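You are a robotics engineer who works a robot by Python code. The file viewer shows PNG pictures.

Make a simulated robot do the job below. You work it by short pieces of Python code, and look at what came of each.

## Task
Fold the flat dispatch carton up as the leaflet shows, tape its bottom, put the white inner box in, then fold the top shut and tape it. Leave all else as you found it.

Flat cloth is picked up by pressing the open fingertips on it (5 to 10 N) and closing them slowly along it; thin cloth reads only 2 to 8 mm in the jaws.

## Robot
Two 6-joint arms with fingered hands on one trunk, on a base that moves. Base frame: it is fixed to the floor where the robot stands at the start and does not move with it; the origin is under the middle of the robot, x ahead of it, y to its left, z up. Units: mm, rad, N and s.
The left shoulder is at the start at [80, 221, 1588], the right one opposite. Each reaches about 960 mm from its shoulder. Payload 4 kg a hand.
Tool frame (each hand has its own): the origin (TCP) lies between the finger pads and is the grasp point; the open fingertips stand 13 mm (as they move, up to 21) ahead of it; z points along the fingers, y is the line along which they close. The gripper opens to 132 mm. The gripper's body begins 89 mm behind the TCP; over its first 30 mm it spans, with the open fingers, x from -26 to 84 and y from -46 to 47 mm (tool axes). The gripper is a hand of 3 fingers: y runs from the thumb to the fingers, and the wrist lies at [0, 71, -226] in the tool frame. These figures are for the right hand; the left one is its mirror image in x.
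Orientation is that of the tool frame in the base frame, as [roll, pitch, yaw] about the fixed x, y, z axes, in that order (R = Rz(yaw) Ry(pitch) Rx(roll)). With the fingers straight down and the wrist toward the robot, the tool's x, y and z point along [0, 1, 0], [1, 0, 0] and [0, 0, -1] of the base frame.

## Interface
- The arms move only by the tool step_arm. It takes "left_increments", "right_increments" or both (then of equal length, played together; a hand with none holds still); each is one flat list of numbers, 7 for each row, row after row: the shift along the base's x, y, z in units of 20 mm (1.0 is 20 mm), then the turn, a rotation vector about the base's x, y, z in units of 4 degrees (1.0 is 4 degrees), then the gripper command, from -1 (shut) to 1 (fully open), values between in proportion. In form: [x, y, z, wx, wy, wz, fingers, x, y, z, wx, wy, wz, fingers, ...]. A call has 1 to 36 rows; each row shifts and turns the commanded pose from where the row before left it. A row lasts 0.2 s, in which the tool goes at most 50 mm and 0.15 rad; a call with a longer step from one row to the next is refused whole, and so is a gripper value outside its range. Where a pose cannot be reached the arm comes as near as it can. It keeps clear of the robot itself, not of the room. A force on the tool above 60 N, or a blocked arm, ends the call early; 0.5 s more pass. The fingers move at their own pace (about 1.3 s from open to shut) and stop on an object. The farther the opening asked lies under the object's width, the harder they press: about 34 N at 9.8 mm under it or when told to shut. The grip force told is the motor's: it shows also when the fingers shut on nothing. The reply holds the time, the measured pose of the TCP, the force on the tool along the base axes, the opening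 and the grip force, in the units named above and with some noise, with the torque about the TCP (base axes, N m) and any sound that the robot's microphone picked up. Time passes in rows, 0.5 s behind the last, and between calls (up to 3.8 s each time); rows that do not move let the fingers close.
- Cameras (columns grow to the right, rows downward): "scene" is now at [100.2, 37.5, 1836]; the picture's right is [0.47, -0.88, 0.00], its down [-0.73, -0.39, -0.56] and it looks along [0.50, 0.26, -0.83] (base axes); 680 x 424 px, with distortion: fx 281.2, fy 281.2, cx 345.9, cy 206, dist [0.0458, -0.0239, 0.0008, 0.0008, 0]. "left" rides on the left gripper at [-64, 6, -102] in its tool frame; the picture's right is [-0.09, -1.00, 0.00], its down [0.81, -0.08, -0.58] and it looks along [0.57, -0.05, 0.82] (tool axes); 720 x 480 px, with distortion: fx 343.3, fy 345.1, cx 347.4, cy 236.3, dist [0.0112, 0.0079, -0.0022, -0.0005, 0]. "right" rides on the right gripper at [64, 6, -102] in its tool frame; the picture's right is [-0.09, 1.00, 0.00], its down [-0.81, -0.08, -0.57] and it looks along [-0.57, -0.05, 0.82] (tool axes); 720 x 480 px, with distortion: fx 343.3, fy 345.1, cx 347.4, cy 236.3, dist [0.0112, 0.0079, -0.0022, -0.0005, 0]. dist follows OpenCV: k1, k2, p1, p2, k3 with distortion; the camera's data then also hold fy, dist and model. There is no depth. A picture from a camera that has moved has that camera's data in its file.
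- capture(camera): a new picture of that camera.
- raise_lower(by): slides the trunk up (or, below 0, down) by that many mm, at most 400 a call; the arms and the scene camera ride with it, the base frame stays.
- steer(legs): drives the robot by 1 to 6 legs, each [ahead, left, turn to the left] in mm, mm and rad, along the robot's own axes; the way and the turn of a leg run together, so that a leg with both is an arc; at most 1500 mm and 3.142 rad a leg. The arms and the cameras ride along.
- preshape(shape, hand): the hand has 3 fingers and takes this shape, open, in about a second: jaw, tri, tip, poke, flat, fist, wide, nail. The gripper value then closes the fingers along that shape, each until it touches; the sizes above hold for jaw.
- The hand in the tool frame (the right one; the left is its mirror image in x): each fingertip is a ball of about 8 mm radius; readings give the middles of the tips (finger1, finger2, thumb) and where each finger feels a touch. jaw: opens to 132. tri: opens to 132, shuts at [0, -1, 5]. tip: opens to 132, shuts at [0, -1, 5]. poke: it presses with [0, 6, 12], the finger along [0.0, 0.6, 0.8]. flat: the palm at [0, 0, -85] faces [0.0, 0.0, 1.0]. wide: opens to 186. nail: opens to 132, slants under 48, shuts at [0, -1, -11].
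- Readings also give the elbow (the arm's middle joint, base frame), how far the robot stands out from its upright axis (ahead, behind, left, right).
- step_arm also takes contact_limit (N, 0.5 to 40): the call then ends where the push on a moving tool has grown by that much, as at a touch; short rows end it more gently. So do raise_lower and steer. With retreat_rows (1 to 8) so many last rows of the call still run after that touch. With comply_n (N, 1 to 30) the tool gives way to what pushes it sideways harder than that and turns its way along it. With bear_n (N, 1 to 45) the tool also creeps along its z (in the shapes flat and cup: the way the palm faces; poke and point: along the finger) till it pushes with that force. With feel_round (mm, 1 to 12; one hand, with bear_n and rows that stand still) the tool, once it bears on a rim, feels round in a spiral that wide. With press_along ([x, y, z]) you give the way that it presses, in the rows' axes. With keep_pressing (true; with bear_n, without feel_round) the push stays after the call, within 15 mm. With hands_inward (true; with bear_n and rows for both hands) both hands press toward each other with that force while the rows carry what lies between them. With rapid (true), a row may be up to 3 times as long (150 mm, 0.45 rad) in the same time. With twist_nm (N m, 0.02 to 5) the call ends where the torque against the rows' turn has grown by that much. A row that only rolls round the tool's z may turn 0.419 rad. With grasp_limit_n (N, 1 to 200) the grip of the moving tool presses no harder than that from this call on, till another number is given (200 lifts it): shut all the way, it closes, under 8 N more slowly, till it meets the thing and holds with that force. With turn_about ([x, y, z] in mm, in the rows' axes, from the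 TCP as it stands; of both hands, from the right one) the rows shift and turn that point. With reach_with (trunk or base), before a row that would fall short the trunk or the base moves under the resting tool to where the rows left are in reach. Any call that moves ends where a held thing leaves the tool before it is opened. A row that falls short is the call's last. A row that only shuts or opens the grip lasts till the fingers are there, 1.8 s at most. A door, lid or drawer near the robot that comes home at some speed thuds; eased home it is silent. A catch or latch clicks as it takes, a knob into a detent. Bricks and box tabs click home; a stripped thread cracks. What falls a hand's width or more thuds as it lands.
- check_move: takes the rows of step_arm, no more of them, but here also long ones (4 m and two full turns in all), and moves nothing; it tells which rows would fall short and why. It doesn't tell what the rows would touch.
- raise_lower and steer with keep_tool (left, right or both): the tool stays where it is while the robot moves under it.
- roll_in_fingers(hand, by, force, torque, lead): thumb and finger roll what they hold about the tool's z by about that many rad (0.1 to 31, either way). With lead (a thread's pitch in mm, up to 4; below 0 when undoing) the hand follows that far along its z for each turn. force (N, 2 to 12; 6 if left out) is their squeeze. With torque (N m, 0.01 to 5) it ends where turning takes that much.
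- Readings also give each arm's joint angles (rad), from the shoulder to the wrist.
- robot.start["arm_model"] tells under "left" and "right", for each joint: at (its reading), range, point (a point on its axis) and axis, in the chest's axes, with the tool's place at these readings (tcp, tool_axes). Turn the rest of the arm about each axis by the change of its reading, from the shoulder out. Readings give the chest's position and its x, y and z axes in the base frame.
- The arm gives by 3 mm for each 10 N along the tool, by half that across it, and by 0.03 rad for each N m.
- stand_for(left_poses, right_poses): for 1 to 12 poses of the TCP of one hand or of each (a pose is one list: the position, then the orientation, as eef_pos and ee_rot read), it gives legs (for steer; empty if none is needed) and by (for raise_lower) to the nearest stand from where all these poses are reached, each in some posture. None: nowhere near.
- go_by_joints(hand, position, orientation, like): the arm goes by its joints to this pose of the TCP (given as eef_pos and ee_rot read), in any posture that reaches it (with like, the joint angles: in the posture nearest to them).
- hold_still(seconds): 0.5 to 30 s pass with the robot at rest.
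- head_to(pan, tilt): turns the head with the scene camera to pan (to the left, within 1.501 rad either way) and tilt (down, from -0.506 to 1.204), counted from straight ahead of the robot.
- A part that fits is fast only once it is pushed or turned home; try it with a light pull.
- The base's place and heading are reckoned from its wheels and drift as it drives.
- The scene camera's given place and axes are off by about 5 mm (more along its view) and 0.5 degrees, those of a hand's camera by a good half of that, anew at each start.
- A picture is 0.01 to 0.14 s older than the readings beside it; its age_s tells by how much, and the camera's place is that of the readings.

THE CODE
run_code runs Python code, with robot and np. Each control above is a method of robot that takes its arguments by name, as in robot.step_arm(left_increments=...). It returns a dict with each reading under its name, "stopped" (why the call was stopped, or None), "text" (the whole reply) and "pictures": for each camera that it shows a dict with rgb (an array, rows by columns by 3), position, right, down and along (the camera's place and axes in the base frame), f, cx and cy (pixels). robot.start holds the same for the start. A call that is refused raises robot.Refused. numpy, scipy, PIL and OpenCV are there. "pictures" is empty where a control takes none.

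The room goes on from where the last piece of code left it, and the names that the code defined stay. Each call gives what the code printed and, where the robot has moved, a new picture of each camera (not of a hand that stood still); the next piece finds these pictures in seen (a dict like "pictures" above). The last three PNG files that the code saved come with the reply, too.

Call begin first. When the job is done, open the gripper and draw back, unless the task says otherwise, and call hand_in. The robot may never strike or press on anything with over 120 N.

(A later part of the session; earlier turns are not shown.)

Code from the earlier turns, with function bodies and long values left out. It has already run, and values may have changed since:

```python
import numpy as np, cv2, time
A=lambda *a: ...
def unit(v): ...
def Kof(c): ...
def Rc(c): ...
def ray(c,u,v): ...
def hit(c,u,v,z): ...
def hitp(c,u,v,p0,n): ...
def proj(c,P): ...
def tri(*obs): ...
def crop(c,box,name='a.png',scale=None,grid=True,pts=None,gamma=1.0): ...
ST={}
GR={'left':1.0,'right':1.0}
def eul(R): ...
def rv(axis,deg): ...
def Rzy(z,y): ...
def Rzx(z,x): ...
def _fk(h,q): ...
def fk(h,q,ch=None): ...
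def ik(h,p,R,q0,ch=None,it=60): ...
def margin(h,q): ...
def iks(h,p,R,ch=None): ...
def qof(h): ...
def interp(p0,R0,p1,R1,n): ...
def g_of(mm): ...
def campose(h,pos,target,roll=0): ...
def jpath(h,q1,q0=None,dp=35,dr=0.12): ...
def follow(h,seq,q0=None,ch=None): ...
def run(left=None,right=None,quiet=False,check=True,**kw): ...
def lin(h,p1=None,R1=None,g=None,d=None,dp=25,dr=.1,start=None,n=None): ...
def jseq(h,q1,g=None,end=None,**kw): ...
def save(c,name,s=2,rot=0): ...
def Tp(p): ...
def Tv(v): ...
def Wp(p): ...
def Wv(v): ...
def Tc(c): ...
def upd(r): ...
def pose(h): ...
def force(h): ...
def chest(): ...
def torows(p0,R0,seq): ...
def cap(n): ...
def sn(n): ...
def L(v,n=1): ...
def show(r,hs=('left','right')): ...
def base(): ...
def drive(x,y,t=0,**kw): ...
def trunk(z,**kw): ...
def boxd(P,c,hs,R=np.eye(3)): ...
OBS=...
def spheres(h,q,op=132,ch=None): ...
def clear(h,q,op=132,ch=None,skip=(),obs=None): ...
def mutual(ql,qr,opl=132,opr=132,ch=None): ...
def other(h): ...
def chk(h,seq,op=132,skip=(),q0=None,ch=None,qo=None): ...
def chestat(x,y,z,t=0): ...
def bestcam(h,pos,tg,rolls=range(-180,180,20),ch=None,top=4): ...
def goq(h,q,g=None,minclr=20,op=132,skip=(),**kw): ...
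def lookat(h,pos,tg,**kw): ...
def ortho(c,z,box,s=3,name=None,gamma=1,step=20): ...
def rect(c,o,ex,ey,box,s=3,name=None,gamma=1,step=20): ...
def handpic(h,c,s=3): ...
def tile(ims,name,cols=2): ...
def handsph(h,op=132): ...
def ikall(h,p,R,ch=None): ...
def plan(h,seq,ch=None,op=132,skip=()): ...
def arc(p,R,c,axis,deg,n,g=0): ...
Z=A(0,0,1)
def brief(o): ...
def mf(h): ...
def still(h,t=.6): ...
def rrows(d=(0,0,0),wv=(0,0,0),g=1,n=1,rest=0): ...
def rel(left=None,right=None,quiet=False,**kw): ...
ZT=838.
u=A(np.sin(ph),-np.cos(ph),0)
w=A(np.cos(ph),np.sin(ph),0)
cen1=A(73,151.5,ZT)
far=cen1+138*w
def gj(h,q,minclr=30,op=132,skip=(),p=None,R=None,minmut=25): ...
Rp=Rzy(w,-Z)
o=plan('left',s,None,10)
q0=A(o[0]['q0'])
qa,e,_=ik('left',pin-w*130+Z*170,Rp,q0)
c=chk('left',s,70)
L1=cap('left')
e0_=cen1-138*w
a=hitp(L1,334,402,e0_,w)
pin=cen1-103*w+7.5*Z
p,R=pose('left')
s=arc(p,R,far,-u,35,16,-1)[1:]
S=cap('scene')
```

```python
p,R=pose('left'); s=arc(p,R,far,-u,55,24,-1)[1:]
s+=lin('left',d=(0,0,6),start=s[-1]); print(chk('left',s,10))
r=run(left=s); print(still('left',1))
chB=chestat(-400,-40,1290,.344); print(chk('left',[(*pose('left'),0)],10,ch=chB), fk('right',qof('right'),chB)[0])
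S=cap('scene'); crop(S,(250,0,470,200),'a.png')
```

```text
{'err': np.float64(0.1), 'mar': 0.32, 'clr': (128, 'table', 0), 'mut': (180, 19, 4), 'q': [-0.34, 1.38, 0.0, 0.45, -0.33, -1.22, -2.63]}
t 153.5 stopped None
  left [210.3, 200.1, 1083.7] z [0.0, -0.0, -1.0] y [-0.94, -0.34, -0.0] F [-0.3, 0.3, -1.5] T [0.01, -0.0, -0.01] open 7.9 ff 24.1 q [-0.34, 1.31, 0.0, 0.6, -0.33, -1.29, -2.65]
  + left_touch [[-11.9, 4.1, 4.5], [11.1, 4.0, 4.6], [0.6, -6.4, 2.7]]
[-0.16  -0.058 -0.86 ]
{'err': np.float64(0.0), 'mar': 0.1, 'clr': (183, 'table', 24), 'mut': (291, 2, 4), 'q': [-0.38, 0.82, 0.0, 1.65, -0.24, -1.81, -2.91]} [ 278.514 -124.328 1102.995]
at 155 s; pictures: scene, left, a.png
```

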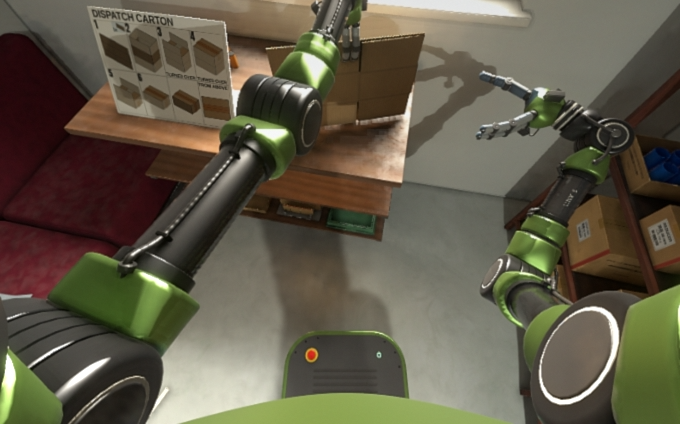

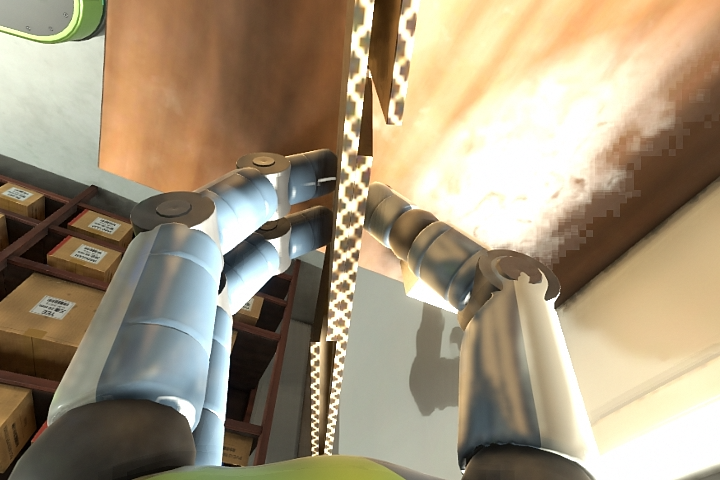

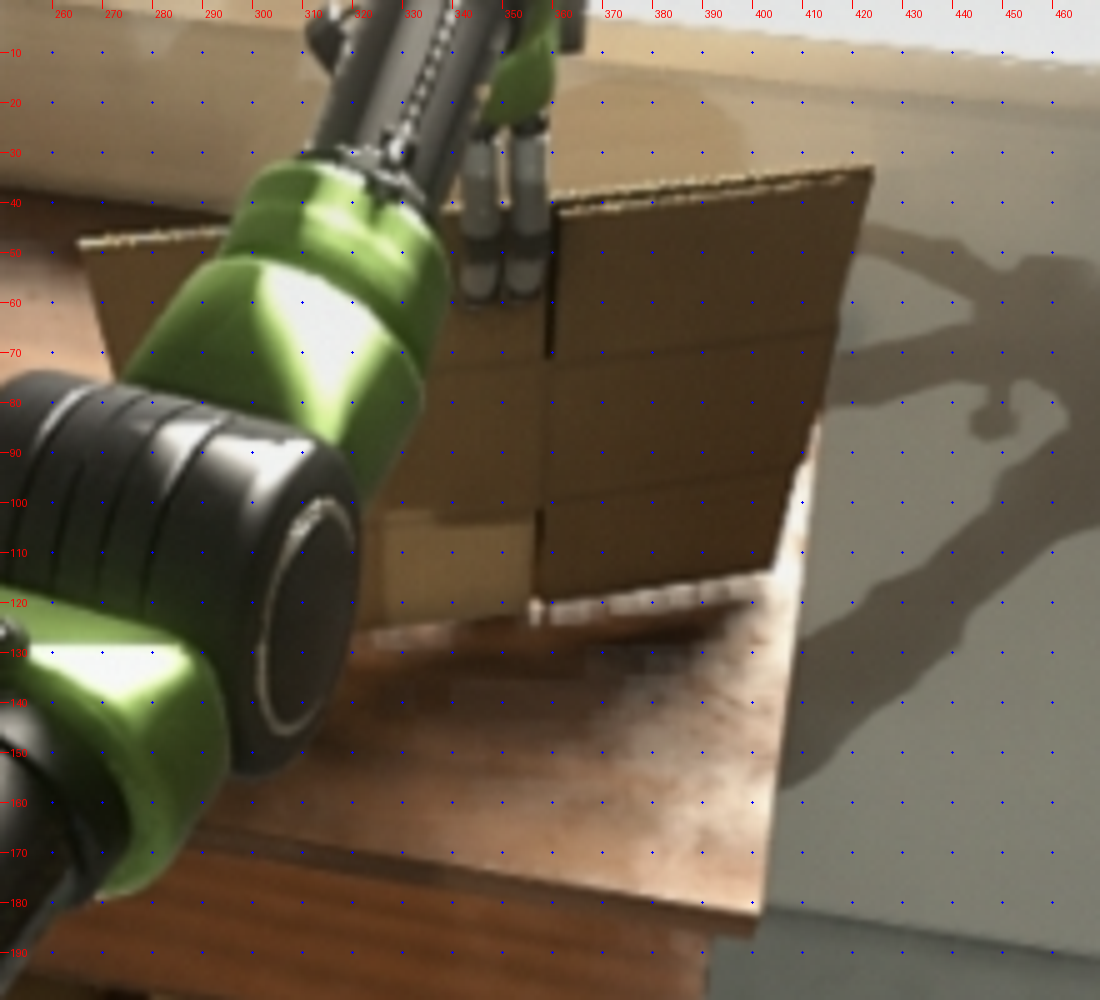

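```python
q=qof('right'); q[0]=.75; goq('right',q,quiet=True)
r=drive(-420,-30,.344,keep_tool='left'); show(r)
pl,Rl=pose('left'); cs_=A(pl[0],pl[1],ZT+138); print(cs_)
RR=Rzy(-u,-w); RL=Rzy(u,-w)
sr=[(cs_+u*d-u*85,RR,0) for d in np.linspace(330,120,8)]
print(plan('right',sr,None,50))
```

```text
{'err': np.float64(0.0), 'mar': 0.7, 'clr': (268, 'table', 0), 'mut': (309, 2, 8), 'q': [0.75, 0.45, 0.0, 1.61, -1.6, 1.31, 0.31]}
base (array([-421.314,  -39.346]), 0.349) None
t 161.2 stopped None
  left [207.6, 195.8, 1082.6] z [-0.0, 0.0, -1.0] y [-0.94, -0.34, 0.0] F [0.5, 0.5, -0.6] T [0.01, 0.03, 0.02] open 7.8 ff 23.9 q [-0.39, 0.86, 0.0, 1.58, -0.25, -1.77, -2.89]
  right [262.1, -199.0, 1101.4] z [-0.04, 1.0, -0.03] y [-0.98, -0.05, -0.2] F [-0.1, -0.4, 0.7] T [0.03, 0.02, 0.0] open 132.0 ff 0.1 q [0.76, 0.44, 0.0, 1.62, -1.58, 1.32, 0.31]
  + left_touch [[-11.9, 3.5, 3.9], [11.6, 4.6, 5.4], [1.0, -6.1, 2.5]]
[207.612 195.792 976.   ]
[{'mar': 0.7, 'sing': 0.94, 'jump': 0.07, 'q0': [0.43, 0.56, 0.0, 1.08, -1.59, 1.3, 0.07], 'q1': [0.06, 0.39, 0.0, 1.34, -1.69, 0.94, 0.2], 'clr': (54, 'table', 16)}]
at 161 s; pictures: scene, right, left
```

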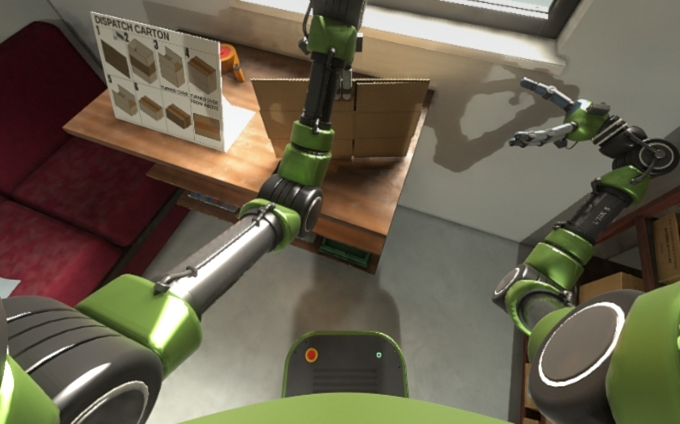

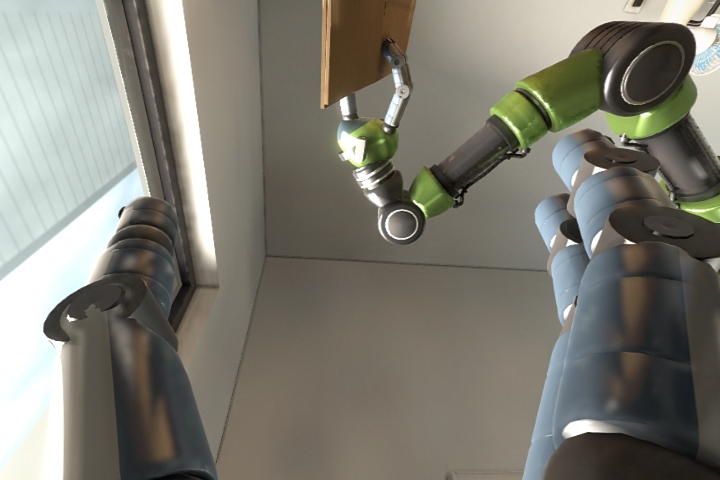

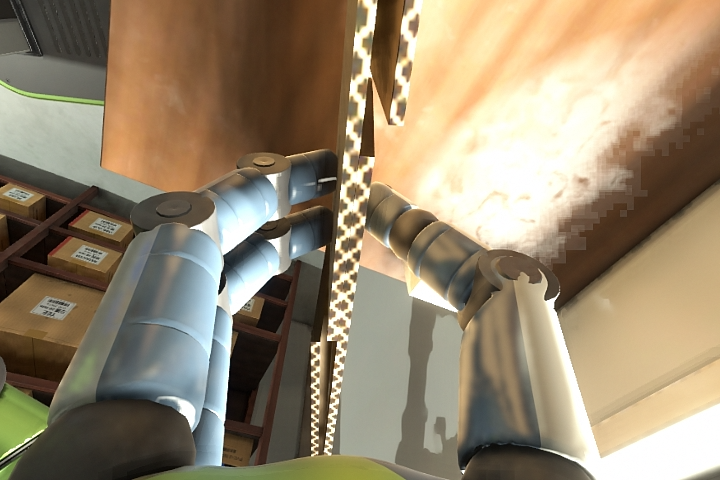

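```python
for i in range(10):
    r=rel(left=rrows((0,0,-1),g=-1,n=1,rest=2),quiet=True); f=mf('left'); print(L(pose('left')[0]),L(f,2))
    if f[2]>-0.1: break
upd(robot.preshape(shape='wide',hand='right')); GR['right']=1
def gw(mm): return float(np.clip(mm/93.-1,-1,1))
pl,Rl=pose('left'); cs_=A(pl[0],pl[1],ZT+138)
s=lin('right',cs_+u*(330-85),RR,g=gw(90)); print(chk('right',s,90)); run(right=s); still('right')
c=cap('right'); S=cap('scene'); save(c,'a.png'); crop(S,(230,20,560,230),'b.png')
```

```text
[208.4, 196.1, 1081.1] [-0.01, -0.07, -1.16]
[207.9, 195.8, 1080.9] [-0.38, -0.01, -1.69]
[208.2, 195.8, 1079.1] [0.06, -0.24, -0.98]
[208.7, 195.5, 1078.2] [-0.25, 0.01, -1.08]
[208.9, 196.7, 1078.1] [0.03, 0.37, -1.36]
[207.4, 196.5, 1076.5] [-0.4, 0.48, 0.23]
{'err': np.float64(0.0), 'mar': 0.69, 'clr': (70, 'white', 8), 'mut': (226, 0, 4), 'q': [0.43, 0.56, 0.0, 1.08, -1.59, 1.3, 0.07]}
t 169.6 stopped None
  right [288.6, -34.4, 975.5] z [-0.34, 0.94, 0.0] y [-0.94, -0.34, -0.0] F [0.3, 0.4, 0.0] T [0.02, 0.02, 0.03] open 90.7 ff 0.0 q [0.44, 0.55, 0.0, 1.1, -1.59, 1.31, 0.08]
  + left_touch [[-12.0, 3.2, 4.1], [11.4, 4.3, 3.4], [0.2, -5.7, 3.0]]
at 170 s; pictures: scene, right, left, a.png, b.png
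```

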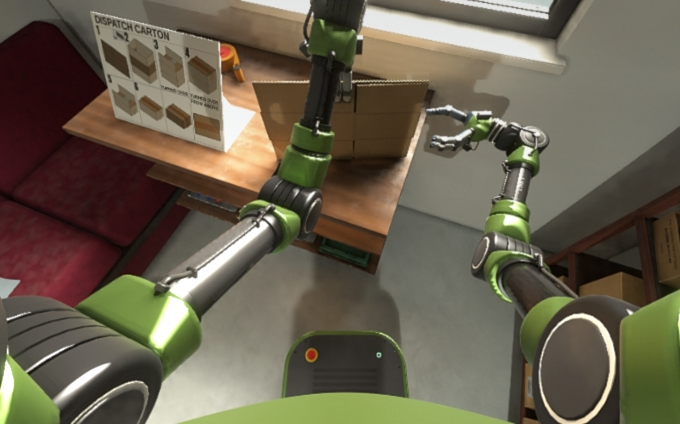

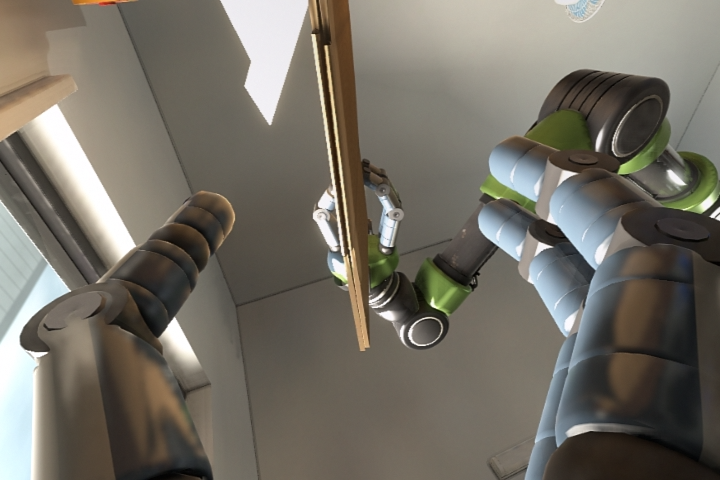

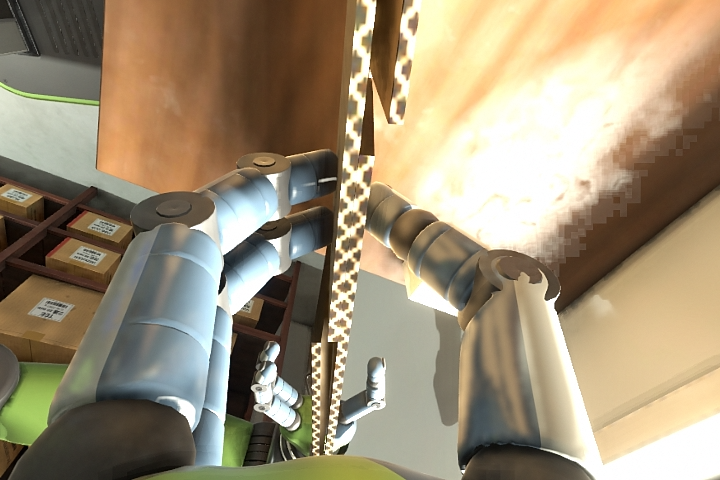

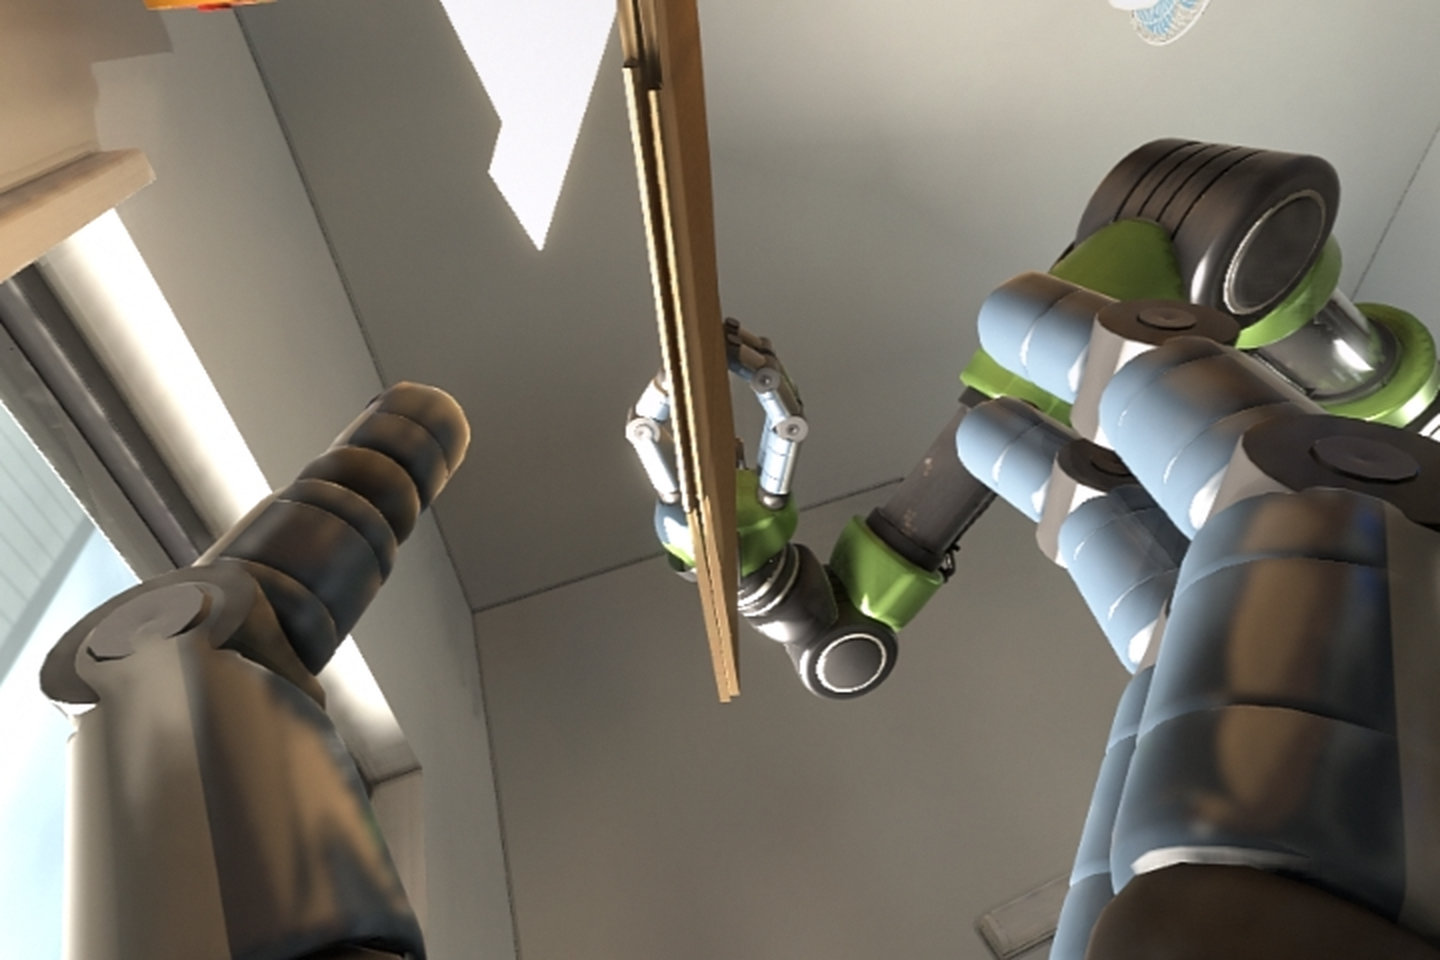

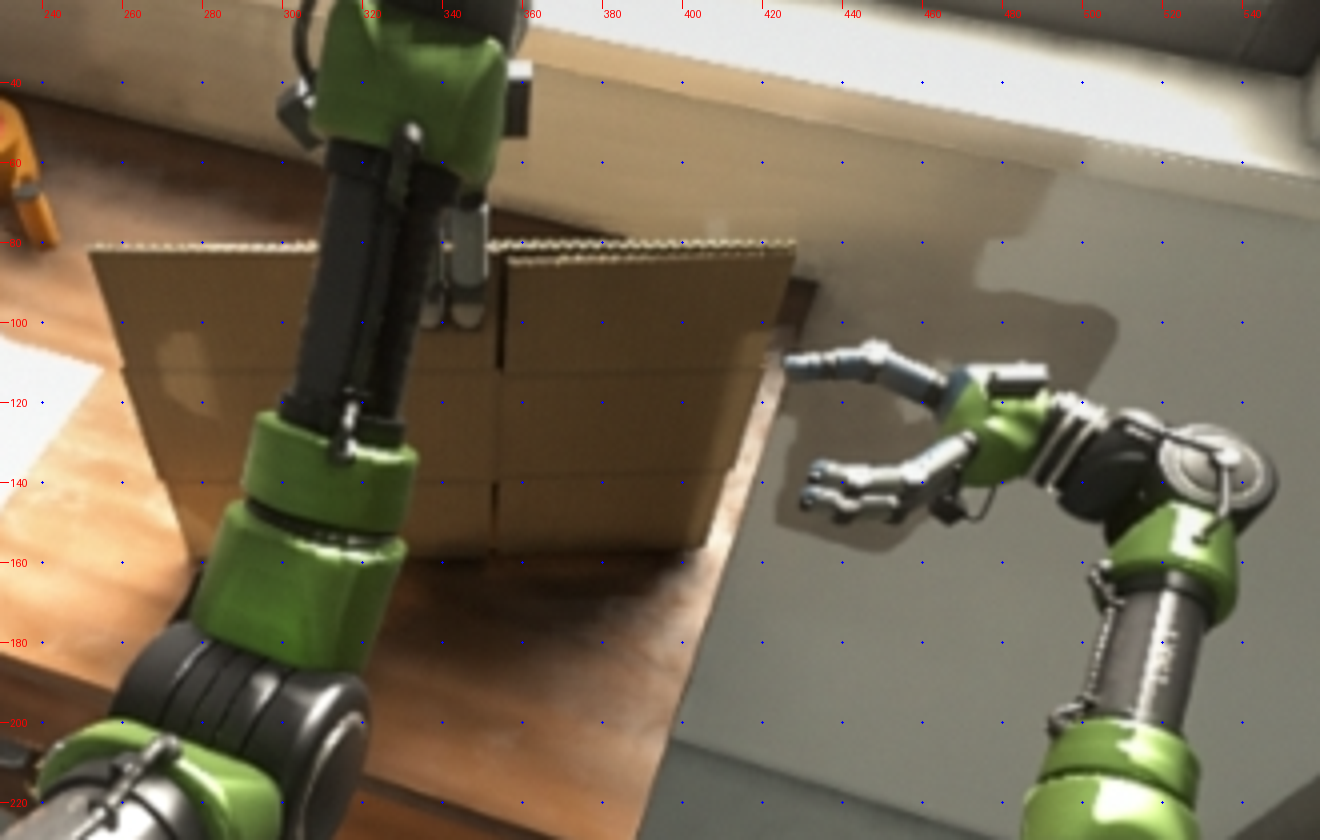

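```python
for px in((320,38),(347,253),(365,349)):
    a=hitp(c,*px,cs_+u*206,u); print(a,'w off',(a-cs_)@w)
off=(hitp(c,333,150,cs_+u*206,u)-cs_)@w; print(off)
s=lin('right',cs_+u*(206+10-87)+w*off,RR,g=gw(70),dp=8); r=run(right=s,contact_limit=2)
for i in range(14):
    r=rel(right=rrows(-u*1.5,g=gw(70),n=1,rest=2),quiet=True); f=mf('right'); print(round((pose('right')[0]-cs_)@u,1),L(f,2),L(mf('left'),2))
    if f@u>0.6: break
```

```text
[279.901   3.697 923.095] w off 3.2984696388166572
[ 279.094    3.409 1018.67 ] w off 2.4421946320667702
[ 274.834    1.883 1097.051] w off -2.0832573988636898
3.3854014048807892
t 175.4 stopped None
  right [254.0, 77.0, 977.7] z [-0.34, 0.94, -0.0] y [-0.94, -0.34, -0.0] F [1.2, -0.1, -0.4] T [0.02, -0.03, -0.04] open 71.2 ff 0.1 q [0.24, 0.44, 0.0, 1.28, -1.64, 1.12, 0.16]
  + left_touch [[-11.7, 4.0, 3.8], [11.4, 4.3, 3.8], [-0.3, -6.7, 2.3]]
127.6 [0.13, -0.31, -0.27] [-0.17, 0.09, 1.05]
126.7 [-0.17, 0.04, -0.13] [0.09, 0.33, 1.3]
124.8 [-0.31, -0.16, -0.34] [0.29, 0.49, 1.54]
122.7 [0.09, -0.07, 0.23] [-0.01, 0.07, 1.47]
120.6 [-0.14, 0.59, -0.3] [0.17, 0.33, 1.21]
121.6 [-0.14, 0.04, 0.23] [0.19, -0.44, 1.39]
118.0 [0.47, 0.26, 0.72] [0.06, 0.13, 0.9]
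115.8 [-0.04, -0.01, -0.13] [-0.19, 0.31, 1.35]
114.9 [0.37, -0.04, 0.02] [0.32, 0.29, 1.36]
114.1 [-0.11, -0.11, -0.47] [0.4, 0.15, 1.07]
113.7 [0.01, 0.1, 0.26] [0.11, -0.11, 1.36]
113.1 [0.24, -0.89, -0.22] [-0.09, -0.0, 0.81]
at 184 s; pictures: scene, right
```

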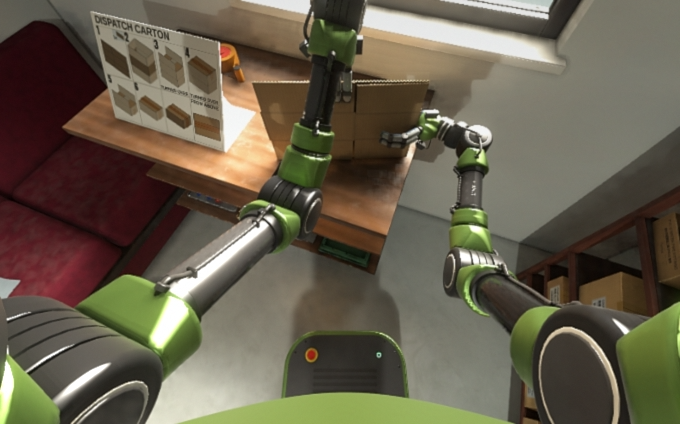

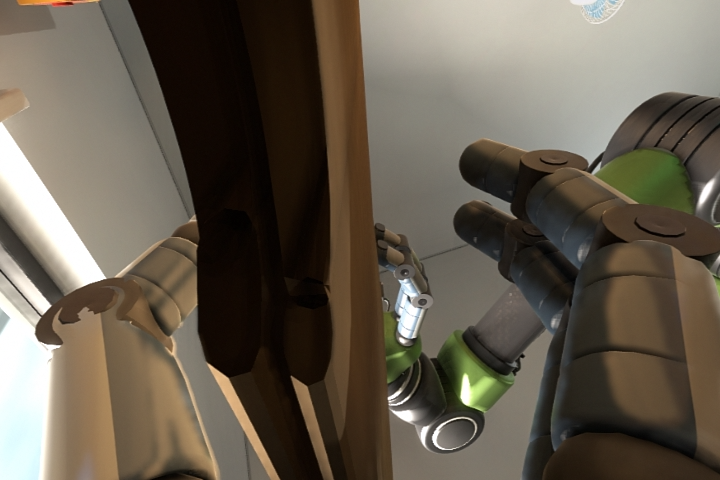

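```python
r=rel(right=rrows(u*1.0,g=gw(24),n=2,rest=1),quiet=True)
r=rel(right=rrows(g=-1,n=3,rest=2),grasp_limit_n=10); print(ST['right_fingertips'])
```

```text
t 188.4 stopped None
  right [249.3, 90.8, 976.6] z [-0.34, 0.94, 0.0] y [-0.94, -0.34, -0.0] F [-0.6, 1.5, 1.9] T [0.0, -0.04, -0.01] open 6.1 ff 9.9 q [0.21, 0.43, 0.0, 1.3, -1.65, 1.09, 0.17]
  + left_mean force [0.0, 0.06, 1.1]
  + left_touch [[-11.0, 4.4, 4.0], [12.7, 4.3, 3.7], [-0.7, -6.4, 4.1]]
  + right_mean force [0.08, 0.43, 0.11]
  + right_touch [[10.6, 4.3, 4.8], [-11.9, 5.5, 6.1], [0.4, -5.0, 4.5]]
[[12.1, 10.9, 5.6], [-11.8, 10.3, 4.4], [-0.7, -12.0, 3.5]]
at 188 s; pictures: scene, right
```

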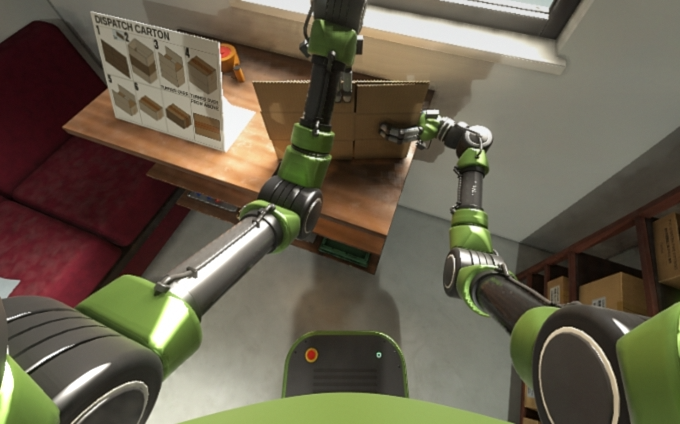

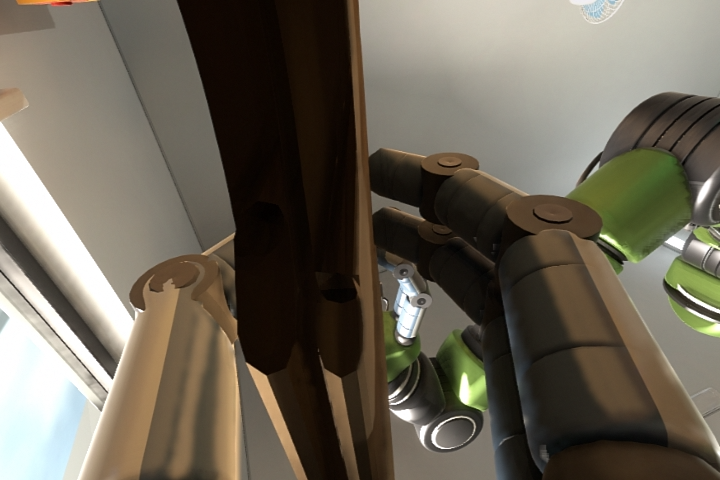

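```python
r=rel(right=rrows(g=-1,n=1),grasp_limit_n=16,quiet=True)
r=rel(left=rrows(g=g_of(70),n=3,rest=2),quiet=True)
OBS['carton']=(cs_,(10,208,139),rv(Z,19.7))
s=lin('left',d=(0,0,45),dp=15); print(chk('left',s,70)); run(left=s)
sl=[(cs_-u*d+u*85,RL,0) for d in np.linspace(330,120,8)]
o=plan('left',sl,None,50,skip=('carton',)); print(o)
qA=A(o[0]['q0'])
for qm in ([0.75,0.75,0,1.6,-0.25,-1.8,-2.8],[0.9,0.6,0,1.9,-0.25,-1.8,-2.8]):
    qm=A(qm); print(chk('left',jseq('left',qm),70))
    qn=qm.copy(); qn[4:]=qA[4:]
    print(min(clear('left',qm+(qn-qm)*t) for t in np.linspace(0,1,20)),min(clear('left',qn+(qA-qn)*t,90) for t in np.linspace(0,1,20)))
```

```text
{'err': np.float64(0.0), 'mar': 0.1, 'clr': (24, 'carton', 8), 'mut': (125, 0, 4), 'q': [-0.38, 0.94, 0.0, 1.55, -0.25, -1.82, -2.91]}
t 192.5 stopped None
  left [208.9, 196.7, 1121.3] z [-0.0, 0.0, -1.0] y [-0.94, -0.34, 0.0] F [1.3, 0.6, 0.5] T [0.01, 0.01, 0.01] open 70.1 ff 0.0 q [-0.39, 0.94, 0.0, 1.56, -0.26, -1.83, -2.9]
  + right_touch [[11.2, 4.0, 4.9], [-12.3, 5.9, 5.8], [-0.5, -4.6, 4.1]]
[{'mar': 0.67, 'sing': 0.98, 'jump': 0.08, 'q0': [0.46, 0.59, 0.0, 1.03, -1.58, 1.34, 0.04], 'q1': [0.1, 0.4, 0.0, 1.33, -1.68, 0.98, 0.19], 'clr': (31, 'leaflet', 18)}]
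{'err': np.float64(0.0), 'mar': 0.1, 'clr': (-13, 'carton', 0), 'mut': (160, 0, 4), 'q': [0.75, 0.75, 0.0, 1.6, -0.25, -1.8, -2.8]}
(201, 'carton', 4) (38, 'leaflet', 13)
{'err': np.float64(0.0), 'mar': 0.1, 'clr': (-5, 'carton', 0), 'mut': (161, 0, 4), 'q': [0.9, 0.6, 0.0, 1.9, -0.25, -1.8, -2.8]}
(252, 'carton', 0) (38, 'leaflet', 13)
at 192 s; pictures: scene, left
```

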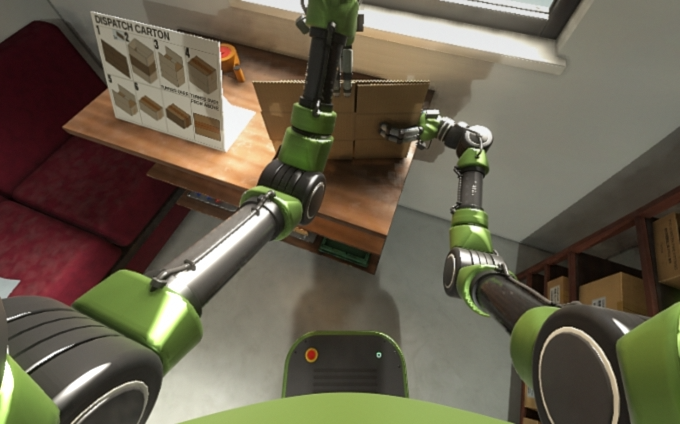

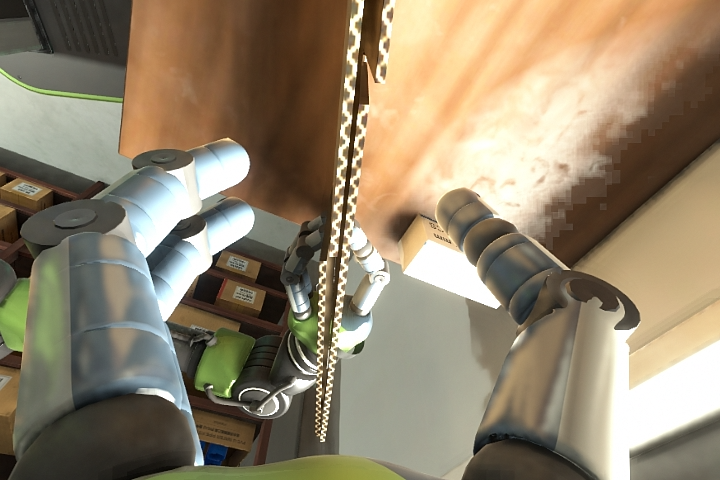

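```python
q=qof('left'); q[1]+=.15; q[5]+=.1; q[6]+=.1; goq('left',q,op=70,minclr=10,quiet=True)
goq('left',[0.8,0.75,0,1.8,-0.25,-1.7,-2.7],op=70,minclr=30,quiet=True)
qn=qof('left'); qn[4:]=qA[4:]; qn[:4]=[0.8,0.55,0,1.7]
goq('left',qn,op=70,minclr=40)
upd(robot.preshape(shape='wide',hand='left')); GR['left']=1
s=jseq('left',qA,g=gw(80)); print(chk('left',s,80))
```

```text
{'err': np.float64(0.0), 'mar': 0.12, 'clr': (24, 'carton', 4), 'mut': (159, 0, 4), 'q': [-0.39, 1.09, 0.0, 1.56, -0.26, -1.73, -2.8]}
{'err': np.float64(0.0), 'mar': 0.2, 'clr': (49, 'carton', 4), 'mut': (226, 0, 4), 'q': [0.8, 0.75, 0.0, 1.8, -0.25, -1.7, -2.7]}
{'err': np.float64(0.1), 'mar': 0.38, 'clr': (199, 'carton', 8), 'mut': (387, 25, 25), 'q': [0.8, 0.55, 0.0, 1.7, -1.58, 1.34, 0.04]}
t 208.3 stopped None
  left [-11.1, 542.2, 1152.5] z [0.67, -0.7, -0.27] y [-0.7, -0.47, -0.54] F [0.5, -0.3, -0.1] T [-0.03, 0.0, 0.01] open 70.2 ff 0.1 q [0.8, 0.54, 0.0, 1.73, -1.58, 1.34, 0.05]
  + right_touch [[11.6, 5.0, 5.2], [-11.6, 5.1, 5.7], [0.8, -5.7, 4.1]]
{'err': np.float64(0.0), 'mar': 0.67, 'clr': (38, 'carton', 8), 'mut': (333, 8, 8), 'q': [0.46, 0.59, 0.0, 1.03, -1.58, 1.34, 0.04]}
at 209 s; pictures: scene, left
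```

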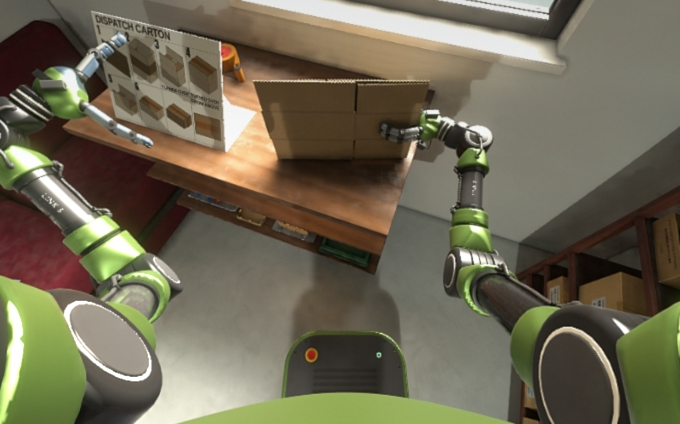

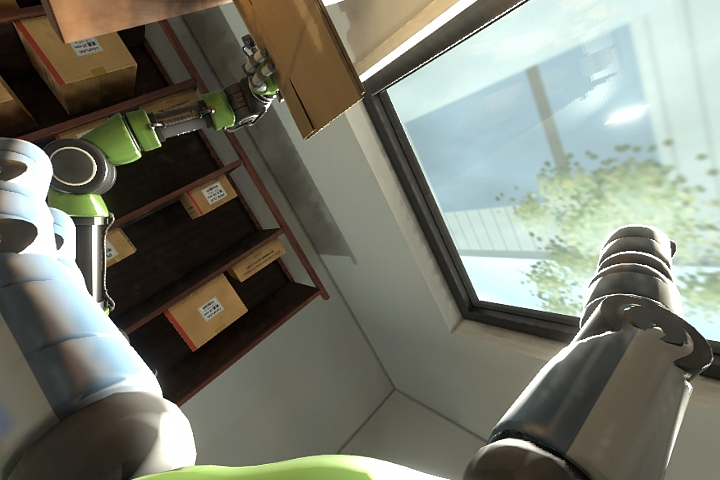

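```python
run(left=lin('left',g=gw(80))*3,quiet=True)
run(left=jseq('left',qA)); run(left=lin('left',cs_-u*(330-85),RL),quiet=True); still('left')
c=cap('left'); S=cap('scene'); save(c,'a.png'); rect(c,cs_-u*207,-w,Z,(-80,80,-80,150),4,'b.png',.7,10)
```

```text
t 214.0 stopped None
  left [123.6, 423.5, 980.2] z [0.33, -0.95, 0.0] y [-0.95, -0.33, -0.01] F [-1.1, -0.2, 0.5] T [-0.02, 0.03, 0.02] open 80.3 ff 0.0 q [0.46, 0.57, 0.0, 1.07, -1.58, 1.34, 0.06]
  + right_touch [[12.2, 5.1, 4.9], [-12.0, 5.0, 5.2], [-0.1, -6.0, 4.4]]
at 216 s; pictures: scene, left, a.png, b.png
```

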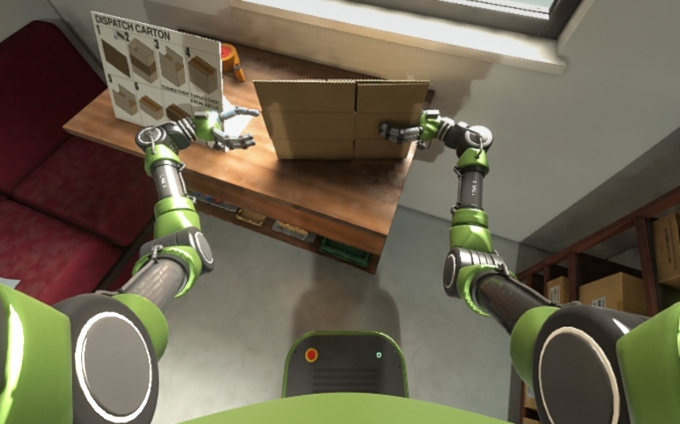

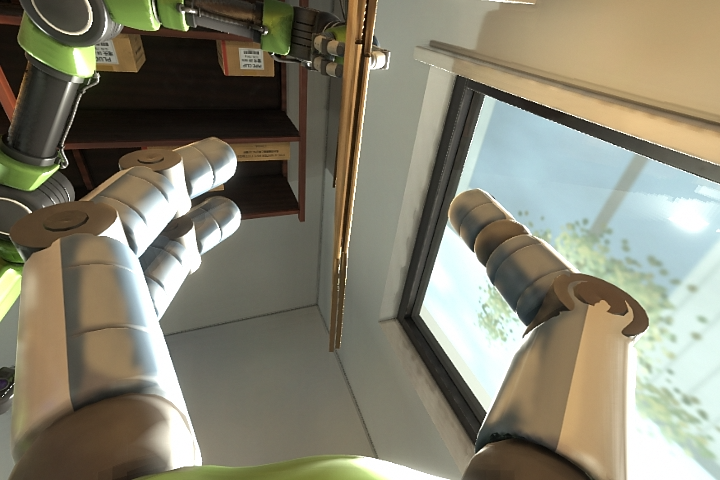

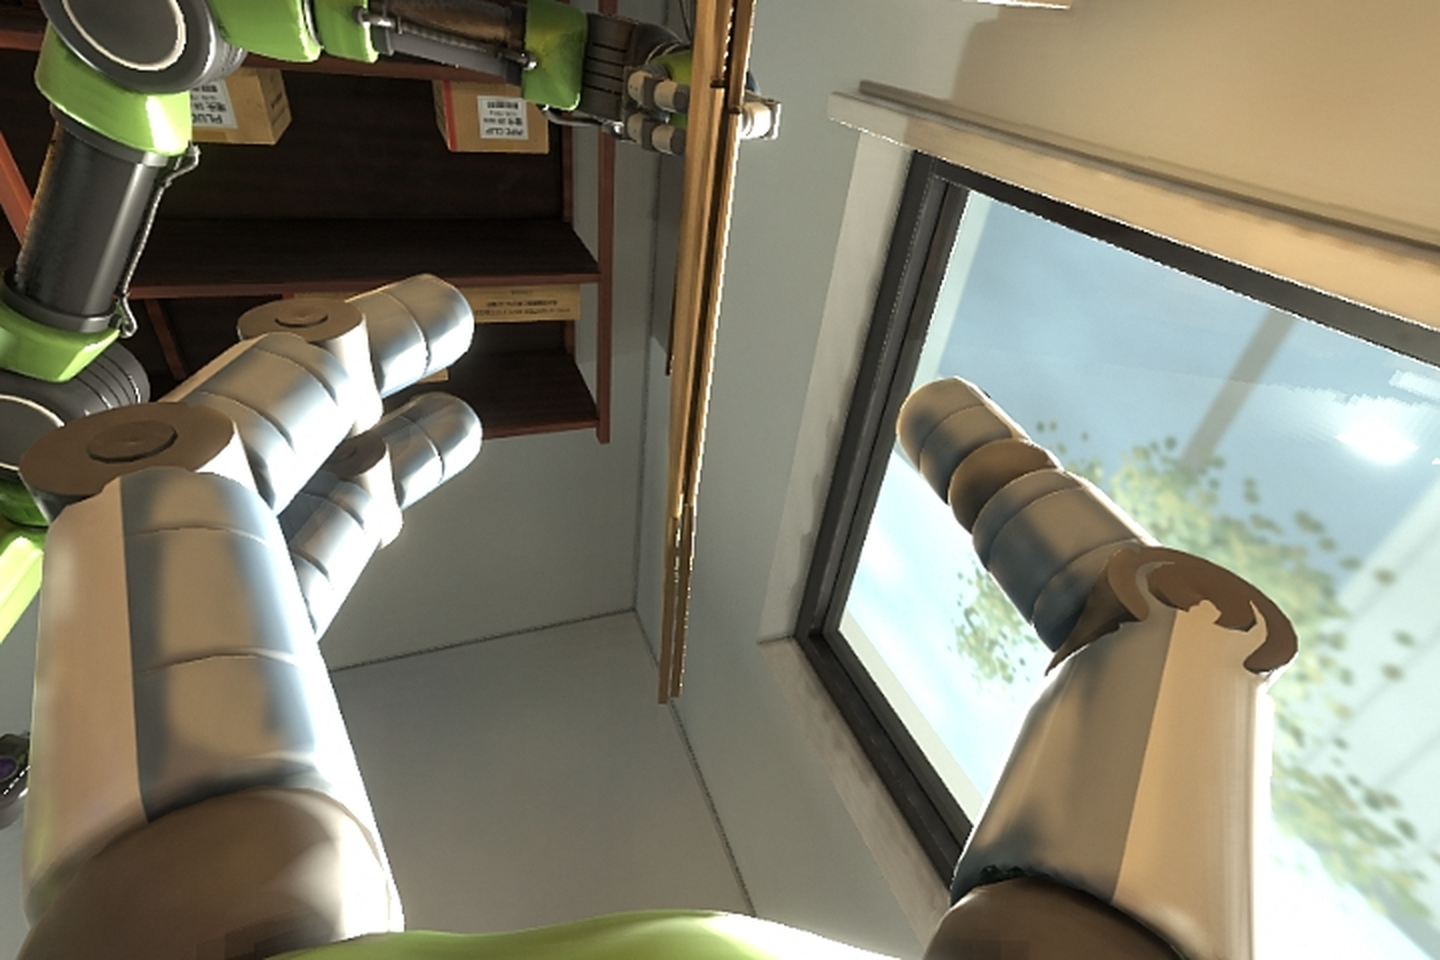

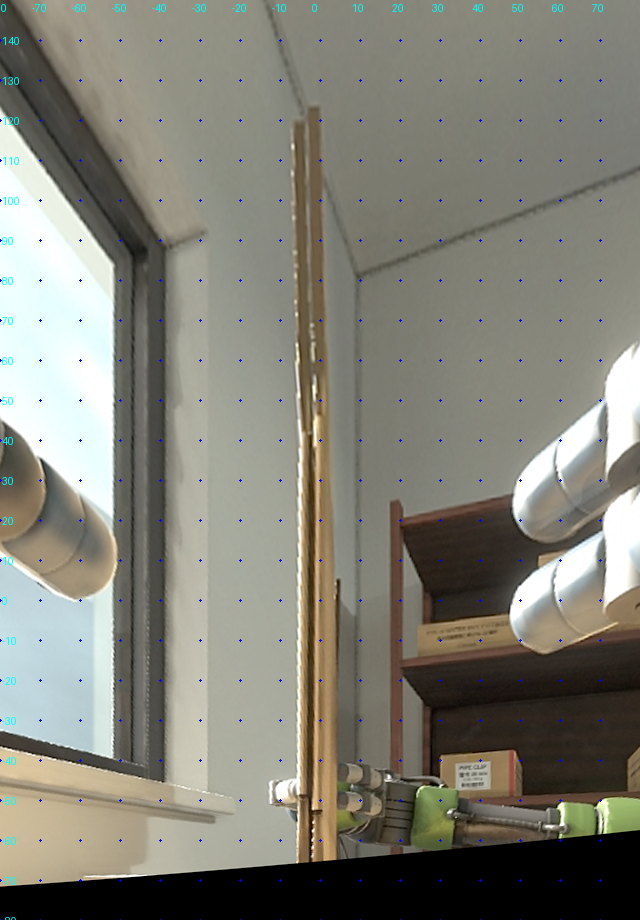

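```python
r=run(left=lin('left',cs_-u*(207+8-90)+w*2,RL,g=gw(60),dp=8),contact_limit=2)
def dist(): return (pose('right')[0]-pose('left')[0])@u+180
def logp(): print('d',round(dist(),1),'L u,w,z',L([mf('left')@u,mf('left')@w,mf('left')[2]]),'R',L([mf('right')@u,mf('right')@w,mf('right')[2]]),'Tq',round(Tv(ST['left_ft_torque'])@w,2),round(Tv(ST['right_ft_torque'])@w,2),ST.get('left_touch'),ST.get('right_touch'))
for i in range(16):
    r=rel(left=rrows(u*1.5,g=gw(60),n=1,rest=2),quiet=True); logp()
    if mf('left')@u<-3: break
```

```text
t 220.9 stopped None
  left [165.8, 314.9, 975.0] z [0.33, -0.94, -0.0] y [-0.94, -0.33, -0.0] F [0.2, 1.0, 0.2] T [-0.01, -0.03, 0.0] open 59.9 ff 0.1 q [0.26, 0.44, 0.0, 1.28, -1.63, 1.14, 0.15]
  + right_touch [[12.4, 4.5, 5.2], [-11.9, 5.0, 5.1], [-0.2, -6.2, 4.1]]
d 415.3 L u,w,z [0.3, 0.2, -0.0] R [-0.8, -0.1, 2.7] Tq -0.02 0.06 None [[11.8, 5.4, 5.0], [-12.5, 4.8, 5.0], [-0.2, -5.4, 4.1]]
d 414.6 L u,w,z [0.4, -0.0, 0.2] R [-0.7, 0.2, 2.7] Tq -0.02 0.01 None [[11.5, 5.4, 5.4], [-11.8, 5.3, 5.5], [0.7, -6.2, 3.6]]
d 413.0 L u,w,z [-0.2, 0.1, 0.5] R [-0.5, -0.0, 2.9] Tq -0.01 0.06 None [[12.2, 5.0, 4.8], [-12.1, 5.3, 5.5], [-0.3, -6.6, 5.0]]
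d 410.9 L u,w,z [-0.2, -0.3, -0.1] R [-0.8, 0.1, 2.6] Tq 0.01 -0.01 None [[12.0, 5.2, 4.5], [-11.3, 4.5, 5.5], [0.7, -6.0, 4.2]]
d 410.8 L u,w,z [-0.6, -0.2, 0.1] R [-0.9, 0.1, 3.0] Tq 0.04 0.01 None [[11.8, 5.4, 5.2], [-12.2, 4.6, 4.4], [0.1, -5.6, 4.6]]
d 409.5 L u,w,z [-1.7, -0.3, -0.1] R [0.1, 0.0, 3.1] Tq -0.03 0.02 None [[13.1, 4.7, 5.6], [-11.9, 4.3, 5.3], [0.6, -6.1, 3.4]]
d 408.9 L u,w,z [-2.6, 0.2, -0.3] R [1.3, -0.2, 3.1] Tq 0.0 0.01 None [[11.7, 5.0, 4.9], [-11.6, 5.0, 5.1], [-0.6, -5.6, 4.2]]
d 407.7 L u,w,z [-4.3, 0.4, 0.0] R [2.7, 0.5, 2.7] Tq -0.01 0.04 None [[11.8, 4.9, 4.9], [-12.0, 4.6, 4.2], [-0.9, -5.6, 4.7]]
at 227 s; pictures: scene, left
```

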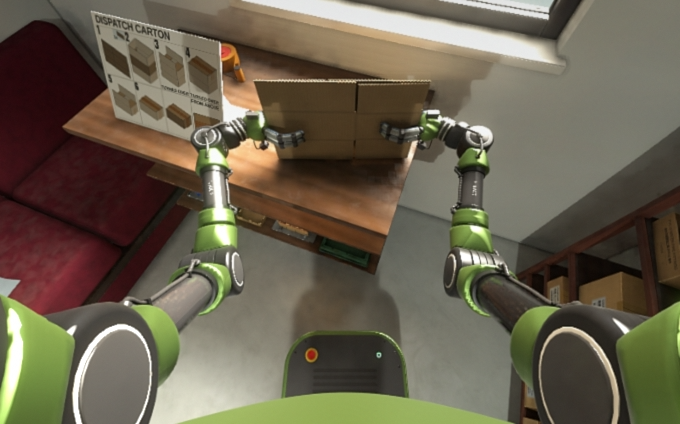

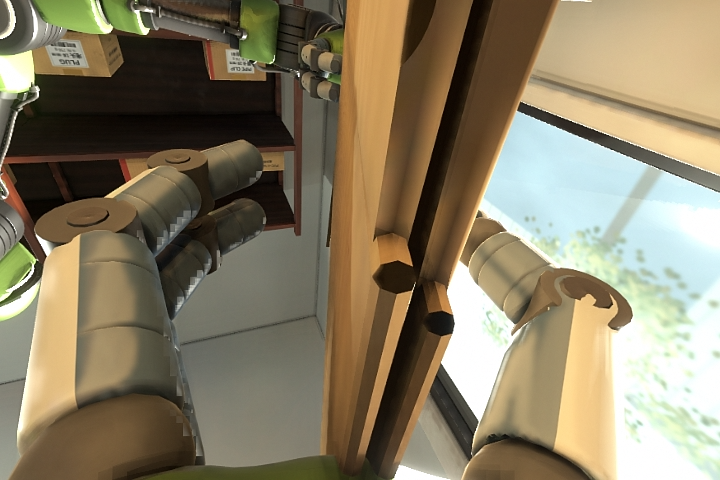

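```python
r=rel(right=rrows(g=gw(60),n=2,rest=3),left=rrows(g=gw(60)),quiet=True); logp()
for i in range(8):
    r=rel(left=rrows(u*1,g=gw(70),n=1,rest=2),right=rrows(-u*1,g=gw(70),n=1,rest=2),quiet=True); logp()
    if mf('left')@u<-22: break
```

```text
d 406.3 L u,w,z [-3.7, 0.0, -0.2] R [2.8, 0.0, 1.1] Tq -0.0 -0.05 None None
d 406.7 L u,w,z [-4.3, 0.2, 0.6] R [4.5, -0.1, 0.6] Tq -0.01 -0.06 None None
d 405.6 L u,w,z [-6.4, 0.1, -0.5] R [6.5, -0.0, 0.8] Tq -0.03 -0.07 None None
d 405.2 L u,w,z [-8.3, 0.1, 0.9] R [8.4, 0.2, 1.1] Tq 0.11 -0.11 None None
d 407.5 L u,w,z [-10.6, -0.0, 0.0] R [9.7, 0.4, 1.2] Tq -0.01 -0.04 None None
d 407.1 L u,w,z [-11.6, -0.2, -0.1] R [11.2, 0.2, 1.1] Tq -0.03 -0.07 None None
d 403.7 L u,w,z [-10.3, -0.4, 0.8] R [11.0, -0.1, 1.0] Tq 0.14 -0.09 None None
d 402.6 L u,w,z [-12.0, -0.9, 2.2] R [12.4, -0.6, 1.6] Tq 0.14 -0.13 None None
d 402.3 L u,w,z [-12.1, -1.2, 2.4] R [12.6, -1.0, 2.4] Tq 0.18 -0.15 None None
at 236 s; pictures: scene, right, left
```

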